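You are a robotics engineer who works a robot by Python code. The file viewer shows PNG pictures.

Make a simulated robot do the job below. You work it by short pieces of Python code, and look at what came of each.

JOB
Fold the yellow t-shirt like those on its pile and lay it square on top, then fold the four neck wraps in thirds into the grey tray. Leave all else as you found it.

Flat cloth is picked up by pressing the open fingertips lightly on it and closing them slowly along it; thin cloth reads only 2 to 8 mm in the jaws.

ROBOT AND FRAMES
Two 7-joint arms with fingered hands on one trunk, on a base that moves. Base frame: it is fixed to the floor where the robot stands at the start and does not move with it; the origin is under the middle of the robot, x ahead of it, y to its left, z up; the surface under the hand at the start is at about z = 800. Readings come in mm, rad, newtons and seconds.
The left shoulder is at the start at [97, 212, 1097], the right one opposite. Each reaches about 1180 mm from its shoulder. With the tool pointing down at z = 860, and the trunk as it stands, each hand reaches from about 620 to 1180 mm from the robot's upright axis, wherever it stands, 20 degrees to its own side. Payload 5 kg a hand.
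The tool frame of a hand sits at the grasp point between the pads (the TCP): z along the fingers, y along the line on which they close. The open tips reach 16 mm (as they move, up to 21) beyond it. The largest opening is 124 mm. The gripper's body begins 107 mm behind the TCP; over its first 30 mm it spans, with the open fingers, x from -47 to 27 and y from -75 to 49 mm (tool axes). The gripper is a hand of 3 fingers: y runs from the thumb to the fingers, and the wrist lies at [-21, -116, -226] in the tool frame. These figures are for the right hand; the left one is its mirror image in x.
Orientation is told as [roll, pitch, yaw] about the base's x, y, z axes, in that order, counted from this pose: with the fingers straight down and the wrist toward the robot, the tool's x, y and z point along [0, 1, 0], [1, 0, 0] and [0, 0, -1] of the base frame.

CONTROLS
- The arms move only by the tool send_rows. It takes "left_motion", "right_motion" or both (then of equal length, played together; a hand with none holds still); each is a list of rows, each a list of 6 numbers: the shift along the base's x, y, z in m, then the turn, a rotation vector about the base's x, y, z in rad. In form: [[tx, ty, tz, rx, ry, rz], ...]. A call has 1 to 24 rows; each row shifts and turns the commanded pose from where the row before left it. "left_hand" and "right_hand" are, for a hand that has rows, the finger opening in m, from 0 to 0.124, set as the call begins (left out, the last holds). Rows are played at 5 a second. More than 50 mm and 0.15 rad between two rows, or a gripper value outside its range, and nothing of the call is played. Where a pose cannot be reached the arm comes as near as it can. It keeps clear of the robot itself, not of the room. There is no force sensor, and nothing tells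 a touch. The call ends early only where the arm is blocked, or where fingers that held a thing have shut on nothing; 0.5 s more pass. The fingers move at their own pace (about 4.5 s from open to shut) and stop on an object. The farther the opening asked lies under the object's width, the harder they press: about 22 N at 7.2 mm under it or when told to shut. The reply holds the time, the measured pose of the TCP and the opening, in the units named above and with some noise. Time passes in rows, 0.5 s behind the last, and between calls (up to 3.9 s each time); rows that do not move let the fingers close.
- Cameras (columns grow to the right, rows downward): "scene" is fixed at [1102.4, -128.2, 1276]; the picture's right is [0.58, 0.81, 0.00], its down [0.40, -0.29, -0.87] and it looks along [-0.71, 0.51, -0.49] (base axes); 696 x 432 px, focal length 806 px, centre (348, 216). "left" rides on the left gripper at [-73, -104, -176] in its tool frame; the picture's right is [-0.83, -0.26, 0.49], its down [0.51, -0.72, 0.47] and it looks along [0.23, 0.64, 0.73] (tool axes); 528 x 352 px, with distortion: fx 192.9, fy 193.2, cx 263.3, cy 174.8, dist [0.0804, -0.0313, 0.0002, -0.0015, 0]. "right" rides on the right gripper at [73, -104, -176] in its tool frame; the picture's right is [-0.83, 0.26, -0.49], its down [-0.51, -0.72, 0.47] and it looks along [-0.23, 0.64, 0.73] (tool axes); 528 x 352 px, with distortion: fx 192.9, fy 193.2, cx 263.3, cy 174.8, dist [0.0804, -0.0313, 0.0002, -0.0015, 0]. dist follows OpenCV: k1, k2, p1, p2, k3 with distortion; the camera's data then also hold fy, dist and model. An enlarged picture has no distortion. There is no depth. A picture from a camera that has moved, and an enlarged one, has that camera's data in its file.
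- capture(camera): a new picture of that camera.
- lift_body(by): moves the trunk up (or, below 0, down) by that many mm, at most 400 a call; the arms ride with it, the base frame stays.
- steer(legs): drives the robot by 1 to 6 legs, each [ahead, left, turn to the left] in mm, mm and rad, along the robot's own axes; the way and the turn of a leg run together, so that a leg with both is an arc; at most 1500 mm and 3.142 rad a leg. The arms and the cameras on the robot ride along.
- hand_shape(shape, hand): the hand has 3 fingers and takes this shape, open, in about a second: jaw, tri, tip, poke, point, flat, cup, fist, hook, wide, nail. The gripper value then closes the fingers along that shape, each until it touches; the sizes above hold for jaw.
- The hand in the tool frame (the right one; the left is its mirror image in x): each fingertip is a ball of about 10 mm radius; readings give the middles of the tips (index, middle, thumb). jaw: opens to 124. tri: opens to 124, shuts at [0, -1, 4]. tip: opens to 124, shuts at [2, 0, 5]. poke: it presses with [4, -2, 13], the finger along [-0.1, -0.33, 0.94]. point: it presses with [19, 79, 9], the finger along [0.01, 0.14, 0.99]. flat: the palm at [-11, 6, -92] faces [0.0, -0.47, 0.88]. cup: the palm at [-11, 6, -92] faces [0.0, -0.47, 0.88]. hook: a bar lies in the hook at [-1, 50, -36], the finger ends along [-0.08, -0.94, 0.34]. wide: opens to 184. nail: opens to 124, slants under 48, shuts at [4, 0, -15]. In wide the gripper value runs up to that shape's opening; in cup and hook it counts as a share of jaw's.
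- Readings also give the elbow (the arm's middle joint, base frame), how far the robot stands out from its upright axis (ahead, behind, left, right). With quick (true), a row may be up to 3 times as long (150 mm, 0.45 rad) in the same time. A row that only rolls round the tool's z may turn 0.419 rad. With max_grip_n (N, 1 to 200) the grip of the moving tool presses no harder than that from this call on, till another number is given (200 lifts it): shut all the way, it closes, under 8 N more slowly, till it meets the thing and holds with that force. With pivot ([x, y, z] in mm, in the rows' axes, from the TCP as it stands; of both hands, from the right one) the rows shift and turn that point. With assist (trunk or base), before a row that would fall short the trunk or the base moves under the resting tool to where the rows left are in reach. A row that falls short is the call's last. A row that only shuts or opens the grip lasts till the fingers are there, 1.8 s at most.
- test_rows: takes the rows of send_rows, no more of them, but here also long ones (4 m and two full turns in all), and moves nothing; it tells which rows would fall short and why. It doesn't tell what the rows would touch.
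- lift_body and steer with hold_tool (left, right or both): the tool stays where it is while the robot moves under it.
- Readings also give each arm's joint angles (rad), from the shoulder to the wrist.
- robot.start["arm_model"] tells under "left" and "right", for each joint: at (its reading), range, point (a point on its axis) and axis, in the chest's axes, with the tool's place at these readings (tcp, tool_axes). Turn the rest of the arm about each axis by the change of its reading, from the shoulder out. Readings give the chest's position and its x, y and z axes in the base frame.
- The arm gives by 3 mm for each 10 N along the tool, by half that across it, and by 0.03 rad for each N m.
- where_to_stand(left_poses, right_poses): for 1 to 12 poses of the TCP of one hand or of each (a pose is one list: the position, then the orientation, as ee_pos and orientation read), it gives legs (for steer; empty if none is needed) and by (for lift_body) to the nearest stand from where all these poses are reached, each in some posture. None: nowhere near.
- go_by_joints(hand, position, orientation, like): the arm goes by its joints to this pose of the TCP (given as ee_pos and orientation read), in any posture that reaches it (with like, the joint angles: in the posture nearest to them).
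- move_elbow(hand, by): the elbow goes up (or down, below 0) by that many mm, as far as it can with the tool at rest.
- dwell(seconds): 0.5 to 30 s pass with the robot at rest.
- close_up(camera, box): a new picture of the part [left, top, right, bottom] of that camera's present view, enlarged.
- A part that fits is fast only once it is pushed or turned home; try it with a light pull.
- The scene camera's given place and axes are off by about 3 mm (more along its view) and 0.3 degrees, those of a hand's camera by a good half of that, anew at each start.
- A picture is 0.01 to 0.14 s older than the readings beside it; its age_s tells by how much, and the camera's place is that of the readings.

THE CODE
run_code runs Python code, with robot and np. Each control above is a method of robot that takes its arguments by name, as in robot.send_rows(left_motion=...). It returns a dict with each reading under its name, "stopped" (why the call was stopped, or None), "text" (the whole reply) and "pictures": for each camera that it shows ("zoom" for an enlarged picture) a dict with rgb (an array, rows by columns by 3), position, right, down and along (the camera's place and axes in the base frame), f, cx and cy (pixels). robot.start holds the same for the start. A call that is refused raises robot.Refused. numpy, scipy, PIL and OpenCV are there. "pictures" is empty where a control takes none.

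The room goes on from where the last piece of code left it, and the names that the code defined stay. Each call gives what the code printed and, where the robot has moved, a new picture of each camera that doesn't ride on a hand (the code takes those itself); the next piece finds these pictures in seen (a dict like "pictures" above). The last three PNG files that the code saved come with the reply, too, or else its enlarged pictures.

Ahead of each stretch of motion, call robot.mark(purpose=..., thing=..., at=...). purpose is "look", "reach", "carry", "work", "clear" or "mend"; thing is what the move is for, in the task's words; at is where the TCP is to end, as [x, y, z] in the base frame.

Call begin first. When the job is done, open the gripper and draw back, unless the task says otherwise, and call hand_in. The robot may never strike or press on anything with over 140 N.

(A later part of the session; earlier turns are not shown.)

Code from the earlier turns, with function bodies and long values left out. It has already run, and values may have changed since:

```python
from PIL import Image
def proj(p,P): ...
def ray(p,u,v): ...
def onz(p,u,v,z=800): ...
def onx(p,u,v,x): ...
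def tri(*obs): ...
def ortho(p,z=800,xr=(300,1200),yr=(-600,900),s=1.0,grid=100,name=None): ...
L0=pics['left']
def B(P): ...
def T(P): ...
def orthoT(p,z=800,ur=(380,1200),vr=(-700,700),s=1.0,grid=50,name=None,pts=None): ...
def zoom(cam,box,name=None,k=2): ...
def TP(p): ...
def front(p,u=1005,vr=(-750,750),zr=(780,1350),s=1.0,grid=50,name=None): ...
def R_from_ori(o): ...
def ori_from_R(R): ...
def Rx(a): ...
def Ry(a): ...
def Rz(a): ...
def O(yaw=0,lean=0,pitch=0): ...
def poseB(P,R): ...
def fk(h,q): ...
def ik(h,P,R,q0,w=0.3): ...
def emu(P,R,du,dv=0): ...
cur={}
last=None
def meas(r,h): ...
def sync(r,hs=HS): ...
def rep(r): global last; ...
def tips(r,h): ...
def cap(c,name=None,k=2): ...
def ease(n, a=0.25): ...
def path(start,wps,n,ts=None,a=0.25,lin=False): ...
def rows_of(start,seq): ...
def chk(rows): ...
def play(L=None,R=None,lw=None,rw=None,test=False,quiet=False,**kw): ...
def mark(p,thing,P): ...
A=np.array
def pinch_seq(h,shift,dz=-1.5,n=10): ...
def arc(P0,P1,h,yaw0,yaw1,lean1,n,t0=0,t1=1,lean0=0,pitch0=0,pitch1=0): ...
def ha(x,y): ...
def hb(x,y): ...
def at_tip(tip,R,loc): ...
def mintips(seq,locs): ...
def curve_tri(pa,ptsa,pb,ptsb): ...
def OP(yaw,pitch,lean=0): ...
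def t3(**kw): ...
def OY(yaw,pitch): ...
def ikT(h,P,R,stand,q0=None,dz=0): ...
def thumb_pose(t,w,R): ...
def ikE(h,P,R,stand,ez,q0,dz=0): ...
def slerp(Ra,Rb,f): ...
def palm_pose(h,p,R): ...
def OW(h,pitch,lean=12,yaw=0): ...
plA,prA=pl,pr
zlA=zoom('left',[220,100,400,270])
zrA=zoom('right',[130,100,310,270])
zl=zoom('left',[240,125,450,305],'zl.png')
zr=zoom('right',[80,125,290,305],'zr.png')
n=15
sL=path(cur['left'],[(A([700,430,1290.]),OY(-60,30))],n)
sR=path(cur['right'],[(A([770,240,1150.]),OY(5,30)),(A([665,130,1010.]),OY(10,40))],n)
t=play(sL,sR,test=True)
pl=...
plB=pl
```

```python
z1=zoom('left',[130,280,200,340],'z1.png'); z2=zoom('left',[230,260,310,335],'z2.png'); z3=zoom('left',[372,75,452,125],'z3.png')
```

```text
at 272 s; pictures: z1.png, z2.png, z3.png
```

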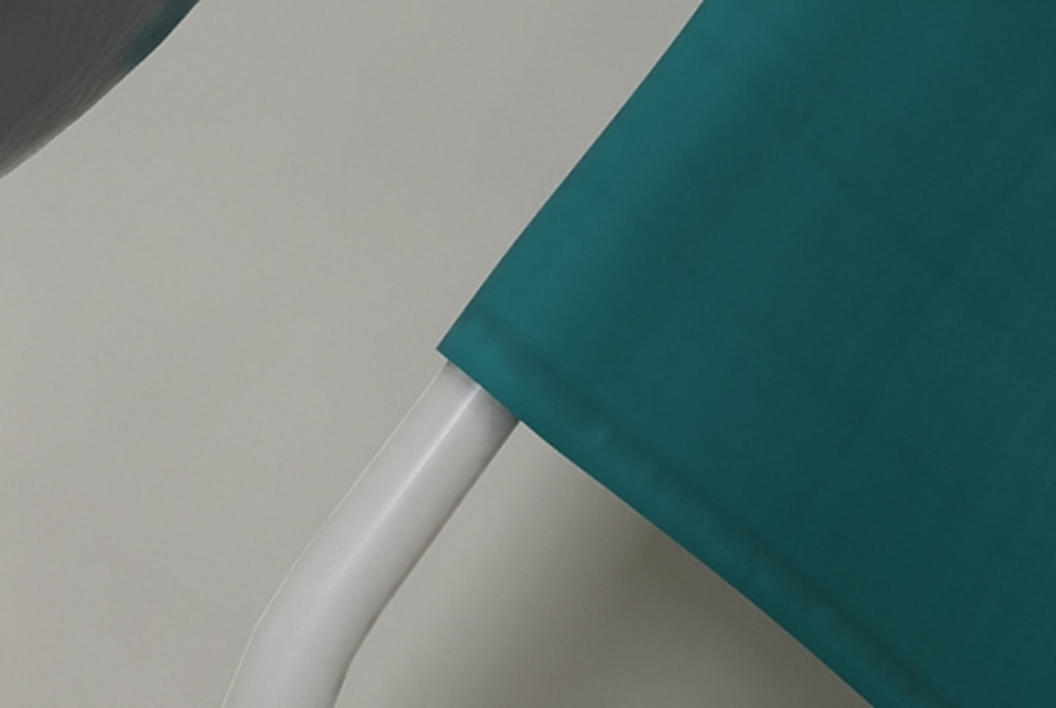

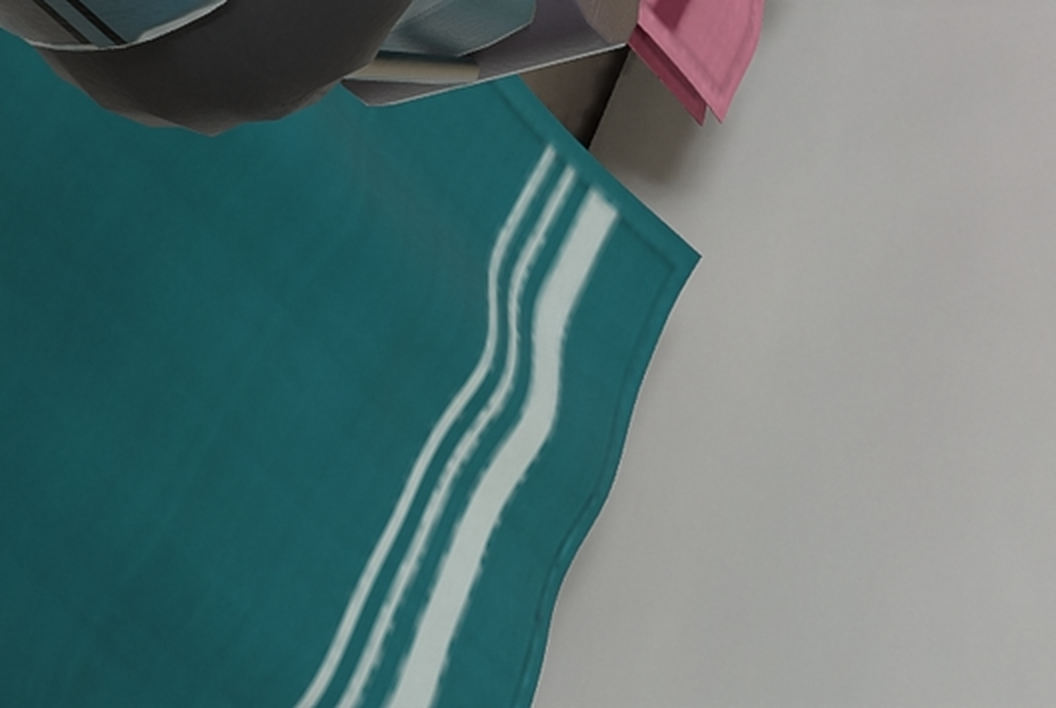

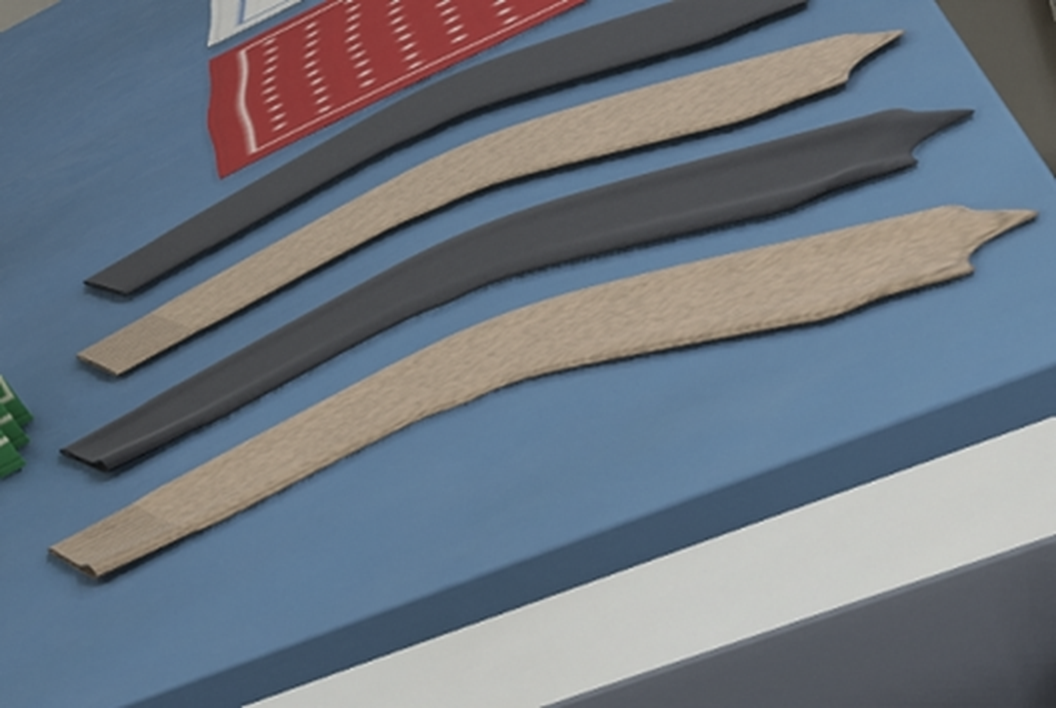

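```python
k=708/704
def a_(x,y): return (x,y*k)
print('top left',t3(zl=(161,321),zr=(317,84),zlA=a_(264,287),zrA=a_(349,800-704),z1=(437,348)))
print('top right',t3(zl=(701,95),zr=(864,317),zlA=a_(680,108),zrA=a_(771,987-704)))
print('hem left',t3(zl=(363,681),zr=(275,538),zlA=a_(441,626),zrA=a_(273,1197-704)))
print('hem right',t3(zl=(744,557),zr=(646,694),zlA=a_(758,517),zrA=a_(582,1334-704),z2=(701,256)))
print('pink hem left front',t3(zl=(808,516),zlA=a_(811,482),zrA=a_(645,1349-704),z2=(721,123)),'back',t3(zl=(791,502),zlA=a_(802,475),z2=(702,125)))
print('pink top left',t3(zl=(792,53),zlA=a_(749,76),prA=(582,362)))
print('post foot',t3(zr=(188,558),zrA=a_(193,1222-704),zlA=a_(398,693)))
# rail axis: intersect the two tangent planes seen from different cameras
def plane(p,a,b):
    o,d1=ray(p,a[0]/2,a[1]/2);_,d2=ray(p,b[0]/2,b[1]/2);nn=np.cross(d1,d2);return T(o),T(nn/np.linalg.norm(nn))
for nm,p,top,bot in [('zl',zl,((712,95),(795,59)),((720,131),(812,94))),('zlA',zlA,(a_(688,108),a_(750,81)),(a_(692,135),a_(760,106)))]:
    res=[]
    for e in (top,bot):
        o,d=ray(p,(e[0][0]+e[1][0])/4,(e[0][1]+e[1][1])/4);o=T(o);d=T(d);res.append(np.arctan2(d[2],d[0]))
    print(nm,np.round(o),np.degrees(res),'dist for d=16:',16/abs(res[0]-res[1]), 'axis if u=1012:',o[2]+(1012-o[0])*np.tan(np.mean(res)))
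```

```text
top left (array([1006.,  524., 1185.]), [4.2, 2.1, 3.0, 5.3, 1.6])
top right (array([1008.,  293., 1184.]), [1.7, 2.9, 4.0, 2.1])
hem left (array([1000.,  526.,  889.]), [4.5, 0.9, 2.8, 4.5])
hem right (array([998., 295., 873.]), [3.0, 2.0, 2.5, 2.2, 2.5])
pink hem left front (array([1009.,  248.,  871.]), [1.4, 1.7, 2.3, 0.8]) back (array([1029.,  242.,  857.]), [0.7, 0.6, 0.4])
pink top left (array([1008.,  254., 1178.]), [7.8, 5.1, 12.3])
post foot (array([994., 575., 841.]), [1.8, 4.4, 2.7])
zl [ 757.  460. 1375.] [-37.30526362 -39.89229716] dist for d=16: 354.356624468549 axis if u=1012: 1171.7269497963628
zlA [ 622.  461. 1374.] [-26.77677396 -28.58229328] dist for d=16: 507.73894470678084 axis if u=1012: 1169.6511504660386
at 272 s; pictures: none, as the robot has not moved
```

```python
def uz(p,x,y):
    o,d=ray(p,x/2,y/2);return T(o),T(d)
obs=[uz(zl,760,90),uz(zlA,*a_(722,108)),uz(L0,22,57),uz(z1,460,410),uz(zr,280,95),uz(zrA,*a_(315,805-704)),uz(zrA,*a_(797,1017-704))]
M=[];b=[]
for o,d in obs:
    nn=A([d[2],-d[0]]);nn/=np.linalg.norm(nn);M.append(nn);b.append(nn@o[[0,2]])
x=np.linalg.lstsq(A(M),A(b),rcond=None)[0];print(x,np.round(A(M)@x-A(b),1))
print('foot',np.round(T(onz(zr,188/2,560/2,804))),np.round(T(onz(zrA,193/2,(1226-704)*k/2,804))),np.round(T(onz(pl if False else plA,556/2,537/2,804))), 'right foot',np.round(T(onz(plB,678/2,314/2,804))))
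for nm,p,pts in [('zl',zl,[(161,321),(701,95),(363,681),(744,557),(792,53),(808,516),(791,502)]),('zr',zr,[(317,84),(864,317),(275,538),(646,694),(666,654)])]:
    for pt in pts:
        o,d=uz(p,*pt);print(nm,pt,[np.round(o+d*(uu-o[0])/d[0]) for uu in (1005,1015,1025)])
```

```text
[1024.6834638  1162.99132318] [ 0.6 -0.1 -0.5  1.9 -1.5 -0.4 -0.1]
foot [1011.  590.  804.] [1011.  590.  804.] [1017.  582.  804.] right foot [1007. -600.  804.]
zl (161, 321) [array([1005.,  521., 1190.]), array([1015.,  523., 1182.]), array([1025.,  525., 1175.])]
zl (701, 95) [array([1005.,  296., 1188.]), array([1015.,  289., 1181.]), array([1025.,  282., 1173.])]
zl (363, 681) [array([1005.,  525.,  888.]), array([1015.,  528.,  868.]), array([1025.,  530.,  848.])]
zl (744, 557) [array([1005.,  291.,  866.]), array([1015.,  284.,  845.]), array([1025.,  277.,  824.])]
zl (792, 53) [array([1005.,  260., 1190.]), array([1015.,  252., 1182.]), array([1025.,  244., 1175.])]
zl (808, 516) [array([1005.,  252.,  883.]), array([1015.,  244.,  863.]), array([1025.,  235.,  843.])]
zl (791, 502) [array([1005.,  262.,  903.]), array([1015.,  254.,  883.]), array([1025.,  246.,  864.])]
zr (317, 84) [array([1005.,  523., 1189.]), array([1015.,  530., 1181.]), array([1025.,  537., 1174.])]
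zr (864, 317) [array([1005.,  296., 1189.]), array([1015.,  294., 1181.]), array([1025.,  291., 1174.])]
zr (275, 538) [array([1005.,  531.,  876.]), array([1015.,  538.,  856.]), array([1025.,  545.,  836.])]
zr (646, 694) [array([1005.,  296.,  860.]), array([1015.,  293.,  839.]), array([1025.,  291.,  818.])]
zr (666, 654) [array([1005.,  297.,  910.]), array([1015.,  295.,  891.]), array([1025.,  293.,  872.])]
at 272 s; pictures: none, as the robot has not moved
```

```python
UR,ZR=1019.,1163.
vc=409.
n=17
gL=(A([UR,vc+88,1205.]),OW('left',10));gR=(A([UR,vc-88,1205.]),OW('right',10))
sL=path(cur['left'],[(A([900,480,1275.]),OW('left',18,10,20)),(A([1005,496,1240.]),OW('left',11)),gL],n,ts=[0.55,0.86,1])
sR=path(cur['right'],[(A([850,255,1195.]),OW('right',22,8,3)),(A([990,316,1238.]),OW('right',12)),gR],n,ts=[0.55,0.88,1])
t=play(sL,sR,test=True)
if 'every row is in reach' in t['text']:
    mark('reach','teal neck wrap',gL[0])
    r=play(sL,sR,lw=56,rw=56)
    zl=zoom('left',[230,120,430,290],'zl.png'); zr=zoom('right',[98,120,298,290],'zr.png')
```

```text
{'left': (np.float64(29.9), np.float64(0.091)), 'right': (np.float64(39.4), np.float64(0.044))}
every row is in reach
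left fingertips at the last pose, as now bent (base frame): [[780.0, 861.0, 1208.0], [772.0, 882.0, 1203.0], [712.0, 841.0, 1195.0]]
right fingertips at the last pose, as now bent (base frame): [[841.0, 716.0, 1208.0], [850.0, 695.0, 1203.0], [780.0, 681.0, 1195.0]]
t 275.7 stopped: None
  left [1018.5  497.5 1205. ] err [-0.5  0.5  0. ] [ 0.1 -0.2 -0.2] w 54.4 elb [ 480.  680. 1214.] q [ 2.42  0.37 -1.24  0.74  1.29 -1.18  0.42]
  right [1018.8  321.3 1204.8] err [-0.2  0.3 -0.2] [0.  0.1 0. ] w 55.1 elb [ 512.  124. 1167.] q [ 2.28  0.02 -0.6   0.66  0.61 -1.35  0.44]
at 276 s; pictures: scene, zl.png, zr.png
```

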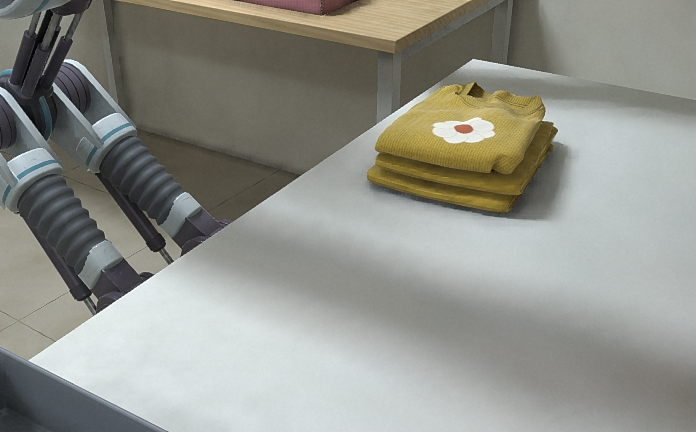

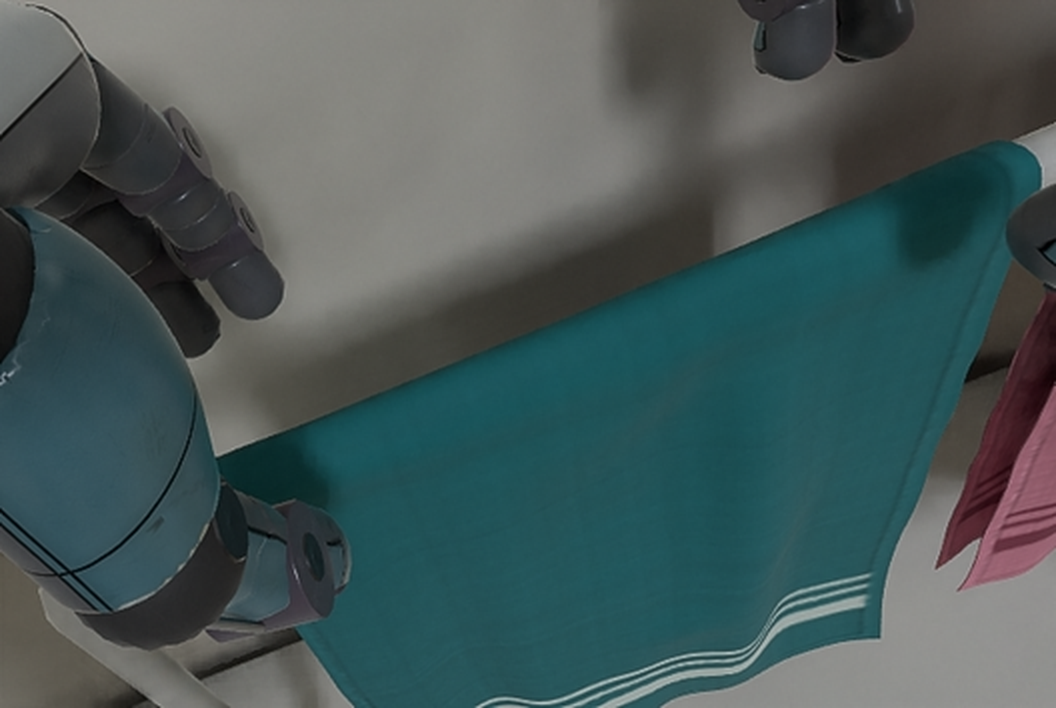

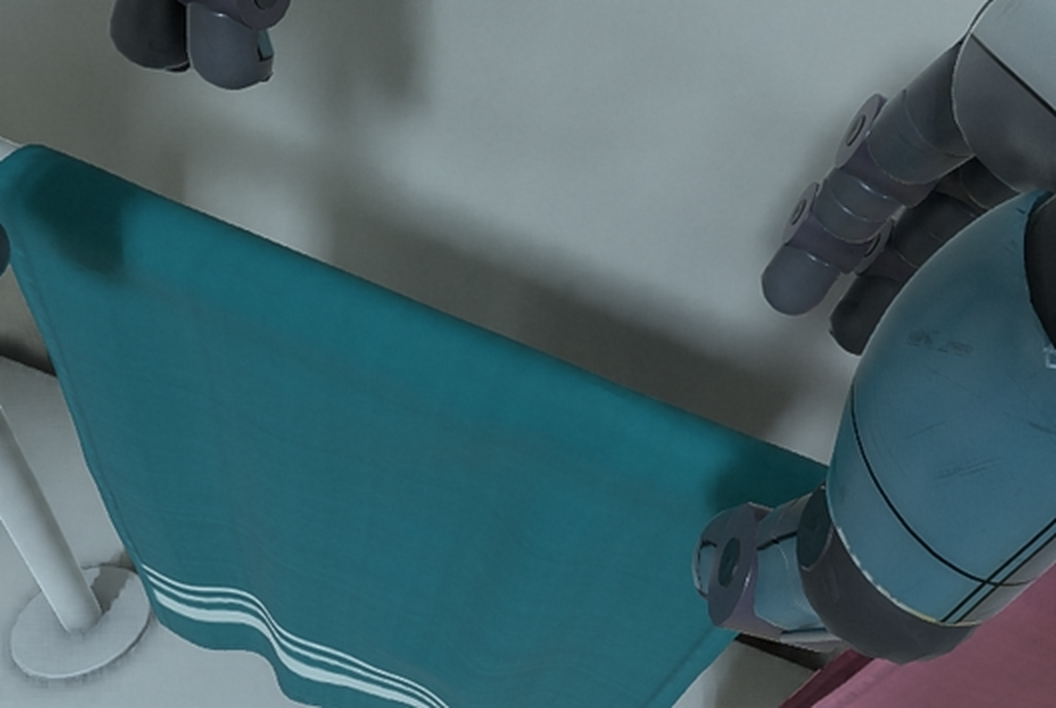

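```python
def tang(p,x,y,r=10.5,z=ZR):
    o,d=uz(p,x,y);nn=A([-d[2],d[0]]);nn/=np.linalg.norm(nn)  # normal pointing up/away
    u=(nn@o[[0,2]]-r-nn[1]*z)/nn[0];s=((u-o[0])*d[0]+(z-o[2])*d[2])/(d[0]**2+d[2]**2)
    return round(u,1),round(o[1]+s*d[1],1)
print([tang(zl,*pt) for pt in [(218,456),(600,301),(1000,140)]],[tang(zr,*pt) for pt in [(828,466),(400,296),(35,144)]])
print('rail',[tang(zl,1035,130,8),tang(zl,1050,184,-8)])
print(np.round(tips(last,'left')),np.round(tips(last,'right')))
for nm,p,h,pt in [('left idx in zl',zl,'left',(250,286)),('right idx in zl',zl,'right',(793,40)),('right idx in zr',zr,'right',(797,281)),('left idx in zr',zr,'left',(230,50))]:
    print(nm,np.round(2*proj(p,B(tips(last,h)[0]))),pt)
print('hem',t3(zl=(879,638),z2=(701,256)),'pink',t3(zl=(958,590),z2=(721,123)),t3(zl=(936,568),z2=(702,125)))
```

```text
[(np.float64(1024.3), np.float64(519.5)), (np.float64(1022.9), np.float64(398.1)), (np.float64(1021.1), np.float64(281.2))] [(np.float64(1021.9), np.float64(299.2)), (np.float64(1019.7), np.float64(433.2)), (np.float64(1020.1), np.float64(539.8))]
rail [(np.float64(1022.7), np.float64(271.2)), (np.float64(1024.2), np.float64(275.8))]
[[1057.  489. 1209.]
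 [1056.  511. 1203.]
 [ 981.  496. 1195.]] [[1056.  331. 1209.]
 [1057.  308. 1203.]
 [ 981.  322. 1196.]]
left idx in zl [248. 280.] (250, 286)
right idx in zl [769.  56.] (793, 40)
right idx in zr [794. 283.] (797, 281)
left idx in zr [274.  57.] (230, 50)
hem (array([1008.,  289.,  858.]), [1.0, 1.0]) pink (array([1014.,  245.,  864.]), [0.4, 0.4]) (array([1028.,  243.,  857.]), [0.6, 0.6])
at 276 s; pictures: none, as the robot has not moved
```

```python
UR=1022.
gL=(A([UR,vc+88,1167.]),OW('left',10));gR=(A([UR,vc-90,1167.]),OW('right',10))
sL=path(cur['left'],[gL],5);sR=path(cur['right'],[gR],5)
mark('reach','teal neck wrap',gL[0])
r=play(sL,sR,lw=42,rw=42,quiet=True)
r=play([gL]*8,[gR]*8,lw=0,rw=0,max_grip_n=3)
print(r['left_fingertips'],r['right_fingertips'])
zl=zoom('left',[230,120,430,290],'zl.png'); zr=zoom('right',[98,120,298,290],'zr.png')
```

```text
t 280.5 stopped: None
  left [1022.4  496.8 1168.4] err [ 0.4 -0.2  1.4] [-0.  -0.3 -0.2] w 8.7 elb [ 480.  693. 1194.] q [ 2.38  0.4  -1.26  0.8   1.28 -1.13  0.45]
  right [1022.3  318.9 1167.3] err [ 0.3 -0.1  0.3] [-0. -0. -0.] w 10.7 elb [ 516.  110. 1136.] q [ 2.21  0.05 -0.63  0.73  0.62 -1.33  0.47]
[[-8.5, 18.4, 5.6], [15.7, 16.9, 5.8], [0.5, -18.6, 5.0]] [[9.2, 15.1, 5.5], [-15.5, 15.1, 5.7], [0.1, -20.5, 4.1]]
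at 281 s; pictures: scene, zl.png, zr.png
```

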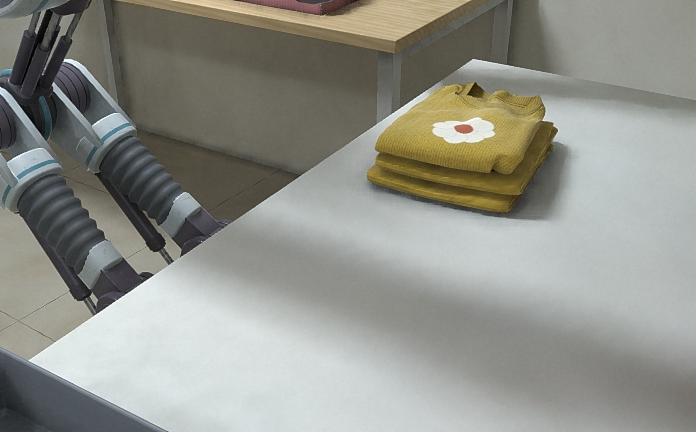

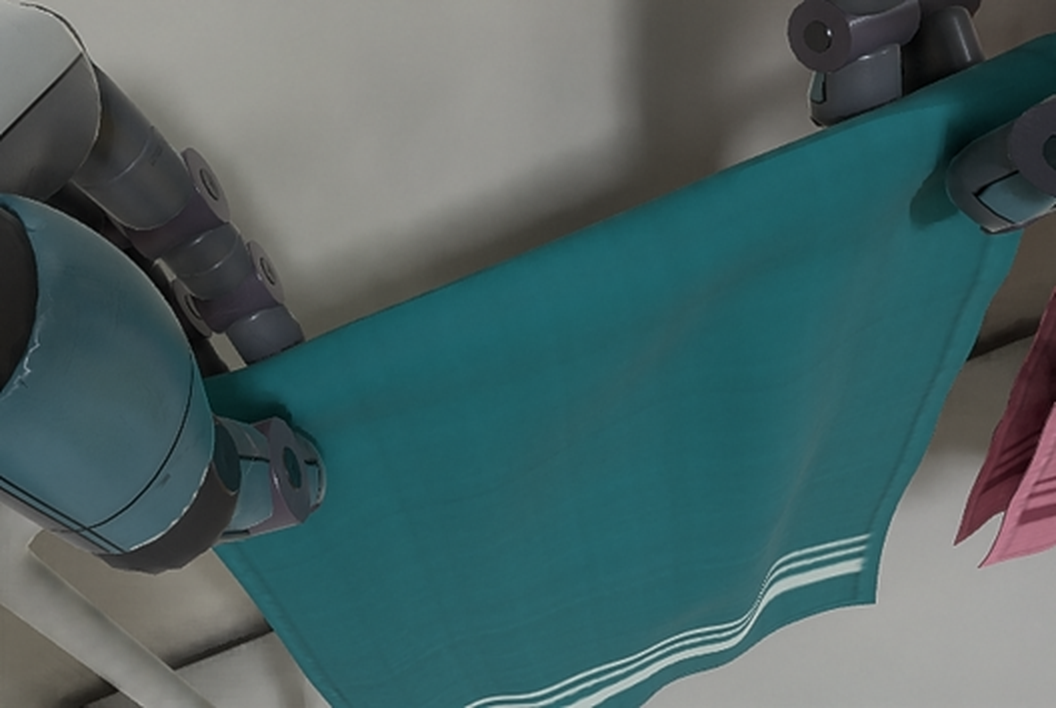

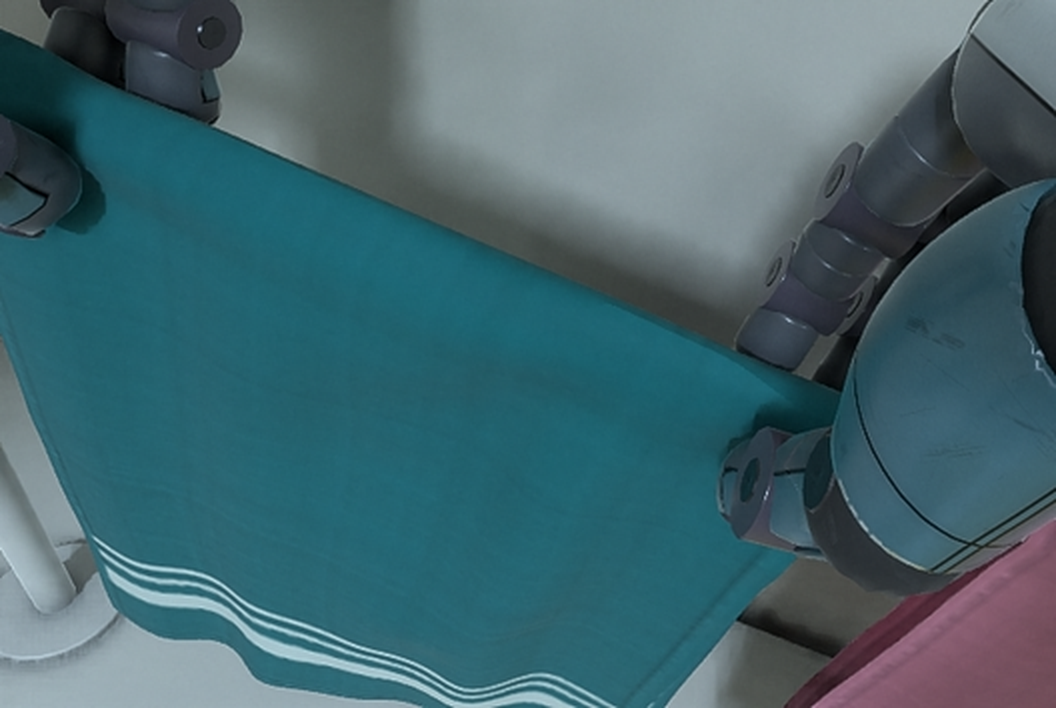

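```python
def rise(dz,n,hold=0):
    sL=[(cur['left'][0]+A([0,0,dz*(i+1)/n]),cur['left'][1]) for i in range(n)];sR=[(cur['right'][0]+A([0,0,dz*(i+1)/n]),cur['right'][1]) for i in range(n)]
    return sL+[sL[-1]]*hold,sR+[sR[-1]]*hold
mark('work','teal neck wrap: pinch it off the rail',cur['left'][0]+A([0,0,26]))
sL,sR=rise(26,11,1)
r=play(sL,sR)
print(r['left_fingertips'],r['right_fingertips'])
zl=zoom('left',[230,120,460,300],'zl.png'); zr=zoom('right',[68,120,298,300],'zr.png')
```

```text
t 283.7 stopped: stopped in row 12 (right hand): the held thing left the tool; the commanded pose is now the measured one
  left [1022.3  496.9 1193.3] err [ 0.3 -0.1  0.3] [ 0.1 -0.2 -0.2] w 0.0 elb [ 481.  680. 1209.] q [ 2.41  0.37 -1.25  0.75  1.29 -1.16  0.42]
  right [1022.2  318.4 1193.2] err [ 0.2 -0.6  0.2] [-0.  -0.  -0.1] w 0.0 elb [ 513.  119. 1160.] q [ 2.26  0.04 -0.62  0.67  0.63 -1.33  0.44]
clock: 283.7
left_ee_pos: [746.9, 856.8, 1193.3]
left_orientation: [-0.208, -0.178, 0.398]
left_width: 0.0
left_shape: jaw
left_fingertips: [[-8.3, 8.5, 6.0], [16.2, 7.7, 5.1], [-0.3, -8.6, 4.1]]
left_joint angles: [2.412, 0.37, -1.246, 0.747, 1.29, -1.157, 0.422]
left_elbow: [176.9, 814.1, 1209.0]
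right_ee_pos: [816.5, 692.5, 1193.2]
right_orientation: [0.209, -0.175, 0.4]
right_width: 0.0
right_shape: jaw
right_fingertips: [[9.4, 5.8, 5.0], [-15.9, 5.2, 5.4], [-0.4, -10.1, 4.0]]
right_joint angles: [2.262, 0.035, -0.623, 0.67, 0.627, -1.333, 0.445]
right_elbow: [425.9, 310.0, 1159.9]
left joints allow a turn about the tool's z of: [0.524, -0.873]
right joints allow a turn about the tool's z of: [0.698, -0.698]
trunk travel left (down, up): [-286.0, 277.0]
robot x, y, heading: [-184.2, 274.7, 0.399]
stands out: [1140.0, 300.0, 440.0, 300.0]
chest position: [-108.0, 307.8, 1109.0]
chest axes: [[0.7476, 0.3194, -0.5822], [-0.3929, 0.9196, 0.0], [0.5354, 0.2288, 0.813]]
stopped in row 12 (right hand): the held thing left the tool; the commanded pose is now the measured one
[[-8.3, 8.5, 6.0], [16.2, 7.7, 5.1], [-0.3, -8.6, 4.1]] [[9.4, 5.8, 5.0], [-15.9, 5.2, 5.4], [-0.4, -10.1, 4.0]]
at 284 s; pictures: scene, zl.png, zr.png
```

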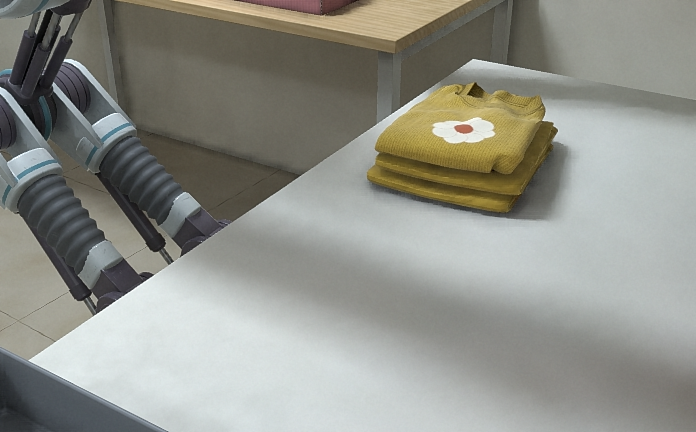

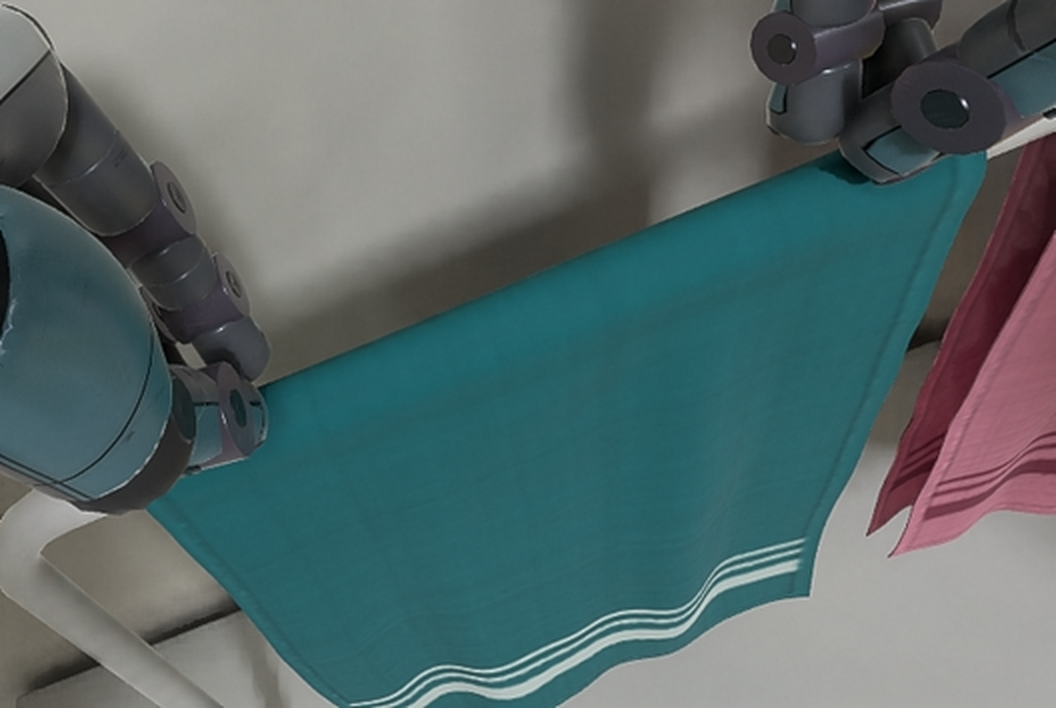

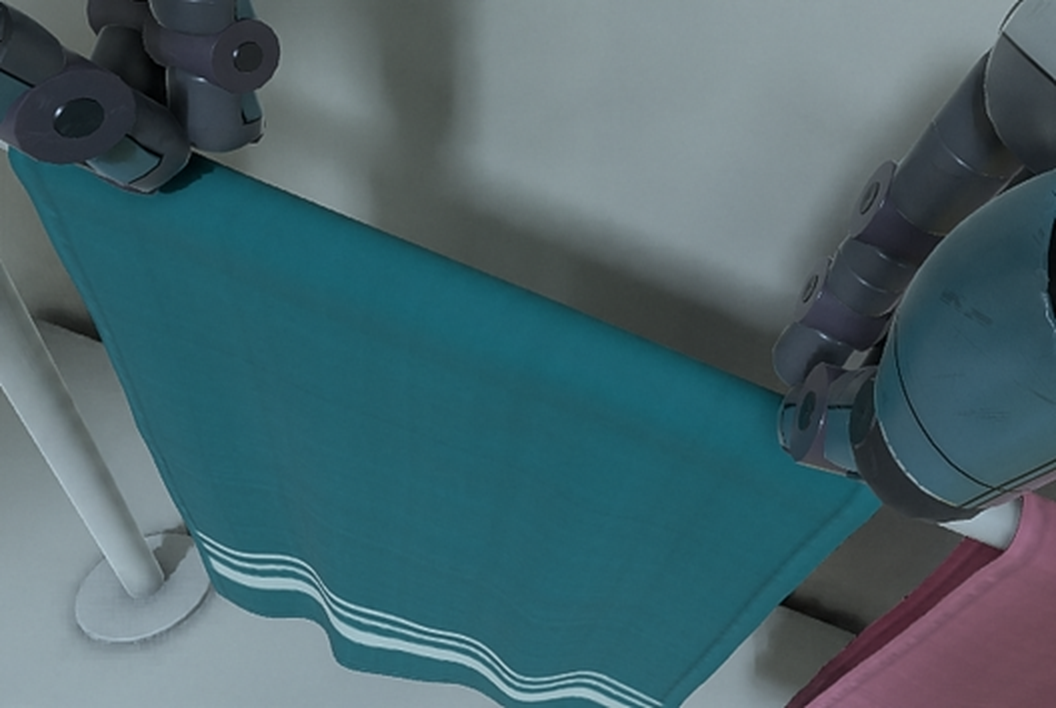

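```python
print('hem',t3(zl=(809,597),z2=(701,256)),'pink',t3(zl=(889,556),z2=(721,123)))
a=front(zl,1012,(260,560),(830,1200),2,grid=50);b=front(zlA,1012,(260,560),(830,1200),2,grid=50)
Image.fromarray(np.hstack([a,b])).save('a.png')
z3=zoom('left',[385,125,465,195],'z3.png'); z4=zoom('right',[55,125,135,195],'z2b.png')
```

```text
hem (array([1012.,  287.,  853.]), [1.0, 1.0]) pink (array([1014.,  245.,  864.]), [0.4, 0.4])
at 284 s; pictures: a.png, z3.png, z2b.png
```

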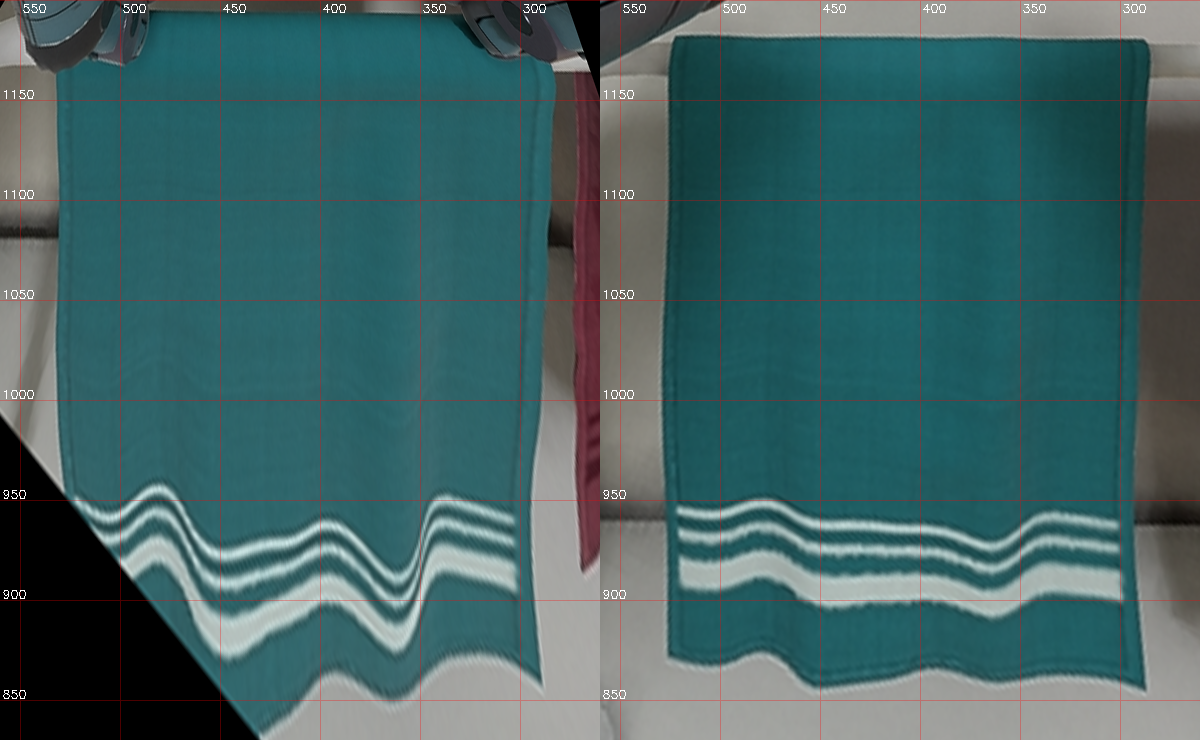

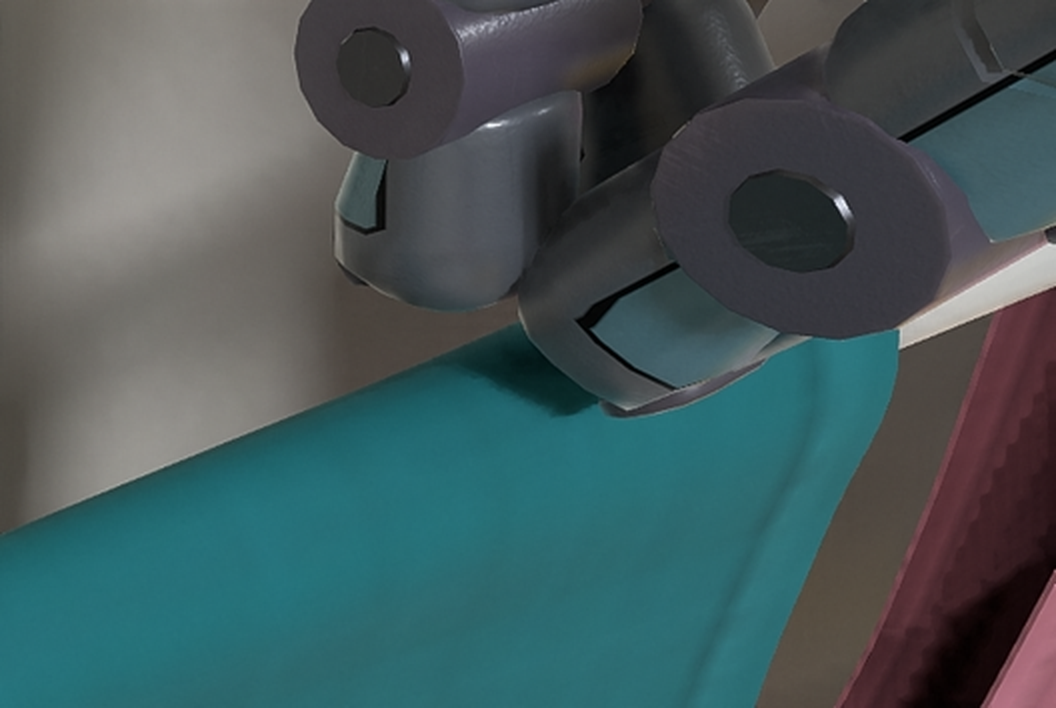

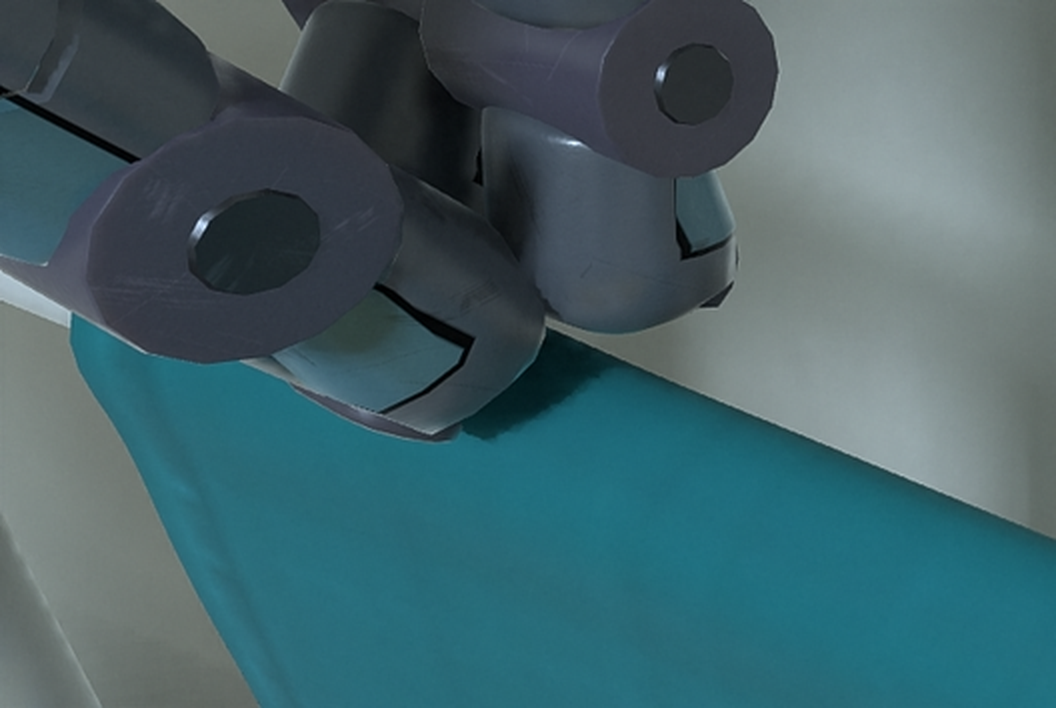

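```python
gL=(A([UR,vc+88,1162.]),OW('left',6));gR=(A([UR-2,vc-90,1162.]),OW('right',6))
mark('mend','teal neck wrap: grip it again on the rail',gL[0])
sL=[cur['left']]*3+path(cur['left'],[gL],6);sR=[cur['right']]*3+path(cur['right'],[gR],6)
r=play(sL,sR,lw=36,rw=36,quiet=True); print(r['left_width'],r['right_width'],r['stopped'])
r=play([gL]*5,[gR]*5,lw=0,rw=0,max_grip_n=9)
print(r['left_fingertips'],r['right_fingertips'])
zl0=zoom('left',[230,120,460,300],'zl0.png')
sL,sR=rise(12,10)
r=play(sL,sR)
print(r['left_fingertips'],r['right_fingertips'])
zl=zoom('left',[230,120,460,300],'zl.png'); zr=zoom('right',[68,120,298,300],'zr.png')
```

```text
34.9 36.0 None
t 290.8 stopped: None
  left [1022.8  496.4 1160.2] err [ 0.8 -0.6 -1.8] [-0.1 -0.1 -0.3] w 3.2 elb [ 486.  672. 1198.] q [ 2.39  0.35 -1.24  0.71  1.3  -1.19  0.4 ]
  right [1021.3  318.7 1161.2] err [ 1.3 -0.3 -0.8] [ 0.2  0.2 -0.1] w 5.3 elb [ 514.  125. 1155.] q [ 2.25  0.02 -0.62  0.63  0.64 -1.36  0.44]
[[-7.3, 14.7, 4.7], [16.3, 8.1, 6.2], [0.3, -15.2, 4.6]] [[9.3, 16.9, 5.9], [-16.4, 13.1, 6.6], [-0.3, -15.9, 3.9]]
t 294.3 stopped: None
  left [1024.1  497.4 1170.2] err [ 2.1  0.4 -3.8] [-0.3  0.1 -0.2] w 2.6 elb [ 487.  663. 1206.] q [ 2.4   0.33 -1.23  0.67  1.31 -1.21  0.38]
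  right [1021.1  319.8 1175. ] err [1.1 0.8 1. ] [ 0.2 -0.   0.1] w 5.8 elb [ 512.  129. 1167.] q [ 2.28  0.01 -0.61  0.6   0.64 -1.36  0.42]
[[-8.1, 16.1, 5.4], [16.7, 14.2, 8.8], [1.3, -19.9, 5.2]] [[7.7, 14.0, 4.7], [-16.0, 17.1, 7.0], [-0.6, -18.1, 5.2]]
at 295 s; pictures: scene, zl0.png, zl.png, zr.png
```

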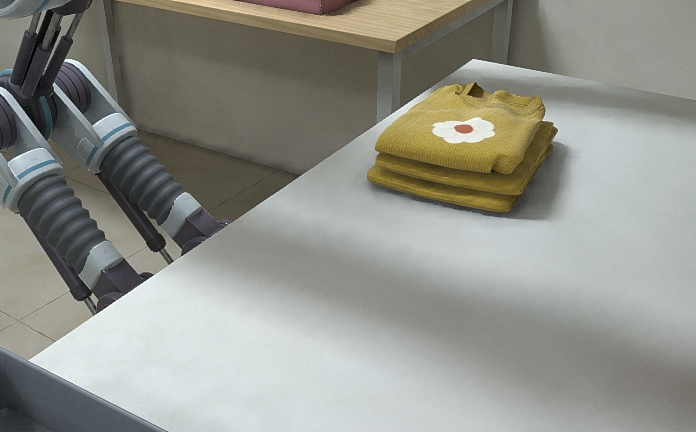

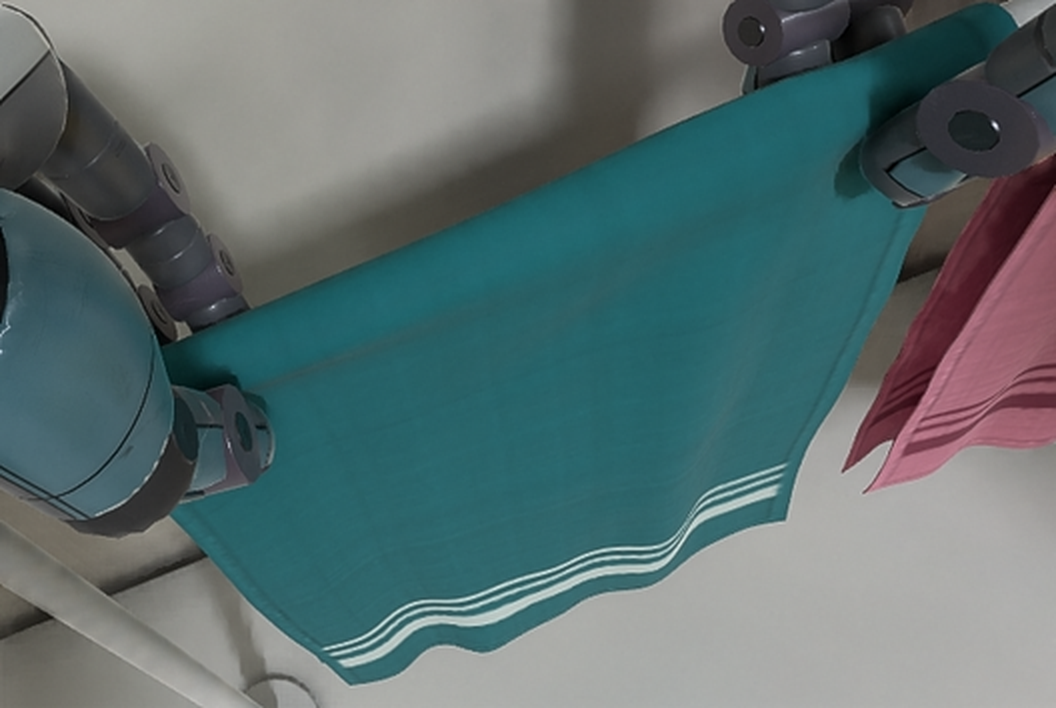

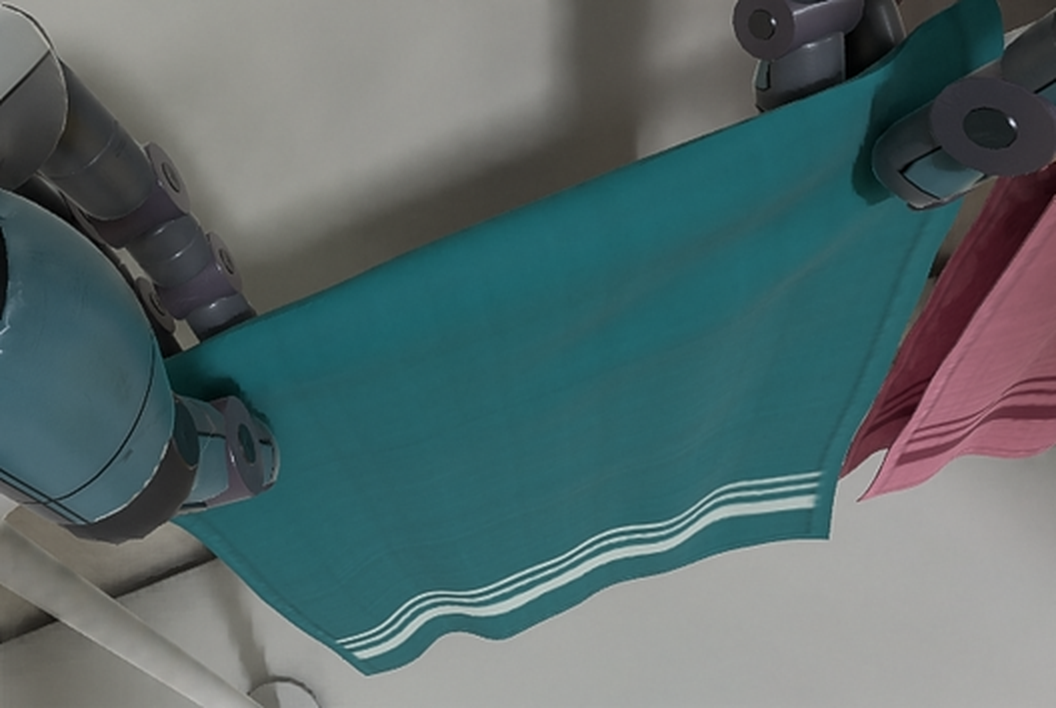

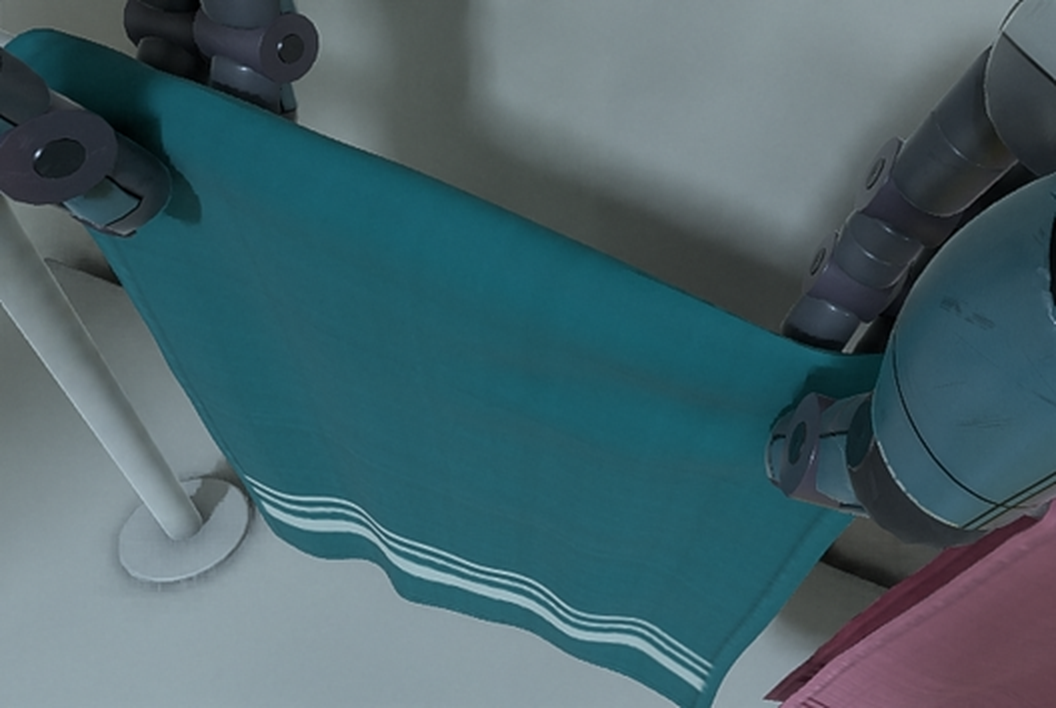

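```python
mark('work','teal neck wrap: pinch it off the rail',cur['left'][0]+A([0,0,22]))
sL,sR=rise(22,22)
r=play(sL,sR,quiet=True) if True else None
rep(r)
print(r['left_fingertips'],r['right_fingertips'])
zl=zoom('left',[230,120,460,300],'zl.png'); zr=zoom('right',[68,120,298,300],'zr.png')
```

```text
t 301.4 stopped: None
  left [1022.4  497.1 1195.6] err [ 0.4  0.1 -0.4] [-0.1  0.1 -0.2] w 0.0 elb [ 486.  646. 1222.] q [ 2.44  0.3  -1.21  0.59  1.31 -1.23  0.34]
  right [1019.9  318.4 1195.4] err [-0.1 -0.6 -0.6] [ 0.1  0.1 -0.1] w 3.7 elb [ 508.  139. 1191.] q [ 2.33 -0.01 -0.6   0.52  0.64 -1.35  0.4 ]
[[-8.2, 10.6, 4.2], [16.7, 4.7, 5.2], [-1.4, -7.5, 3.2]] [[9.0, 10.0, 4.0], [-16.0, 9.7, 4.0], [0.5, -8.5, 2.1]]
at 302 s; pictures: scene, zl.png, zr.png
```

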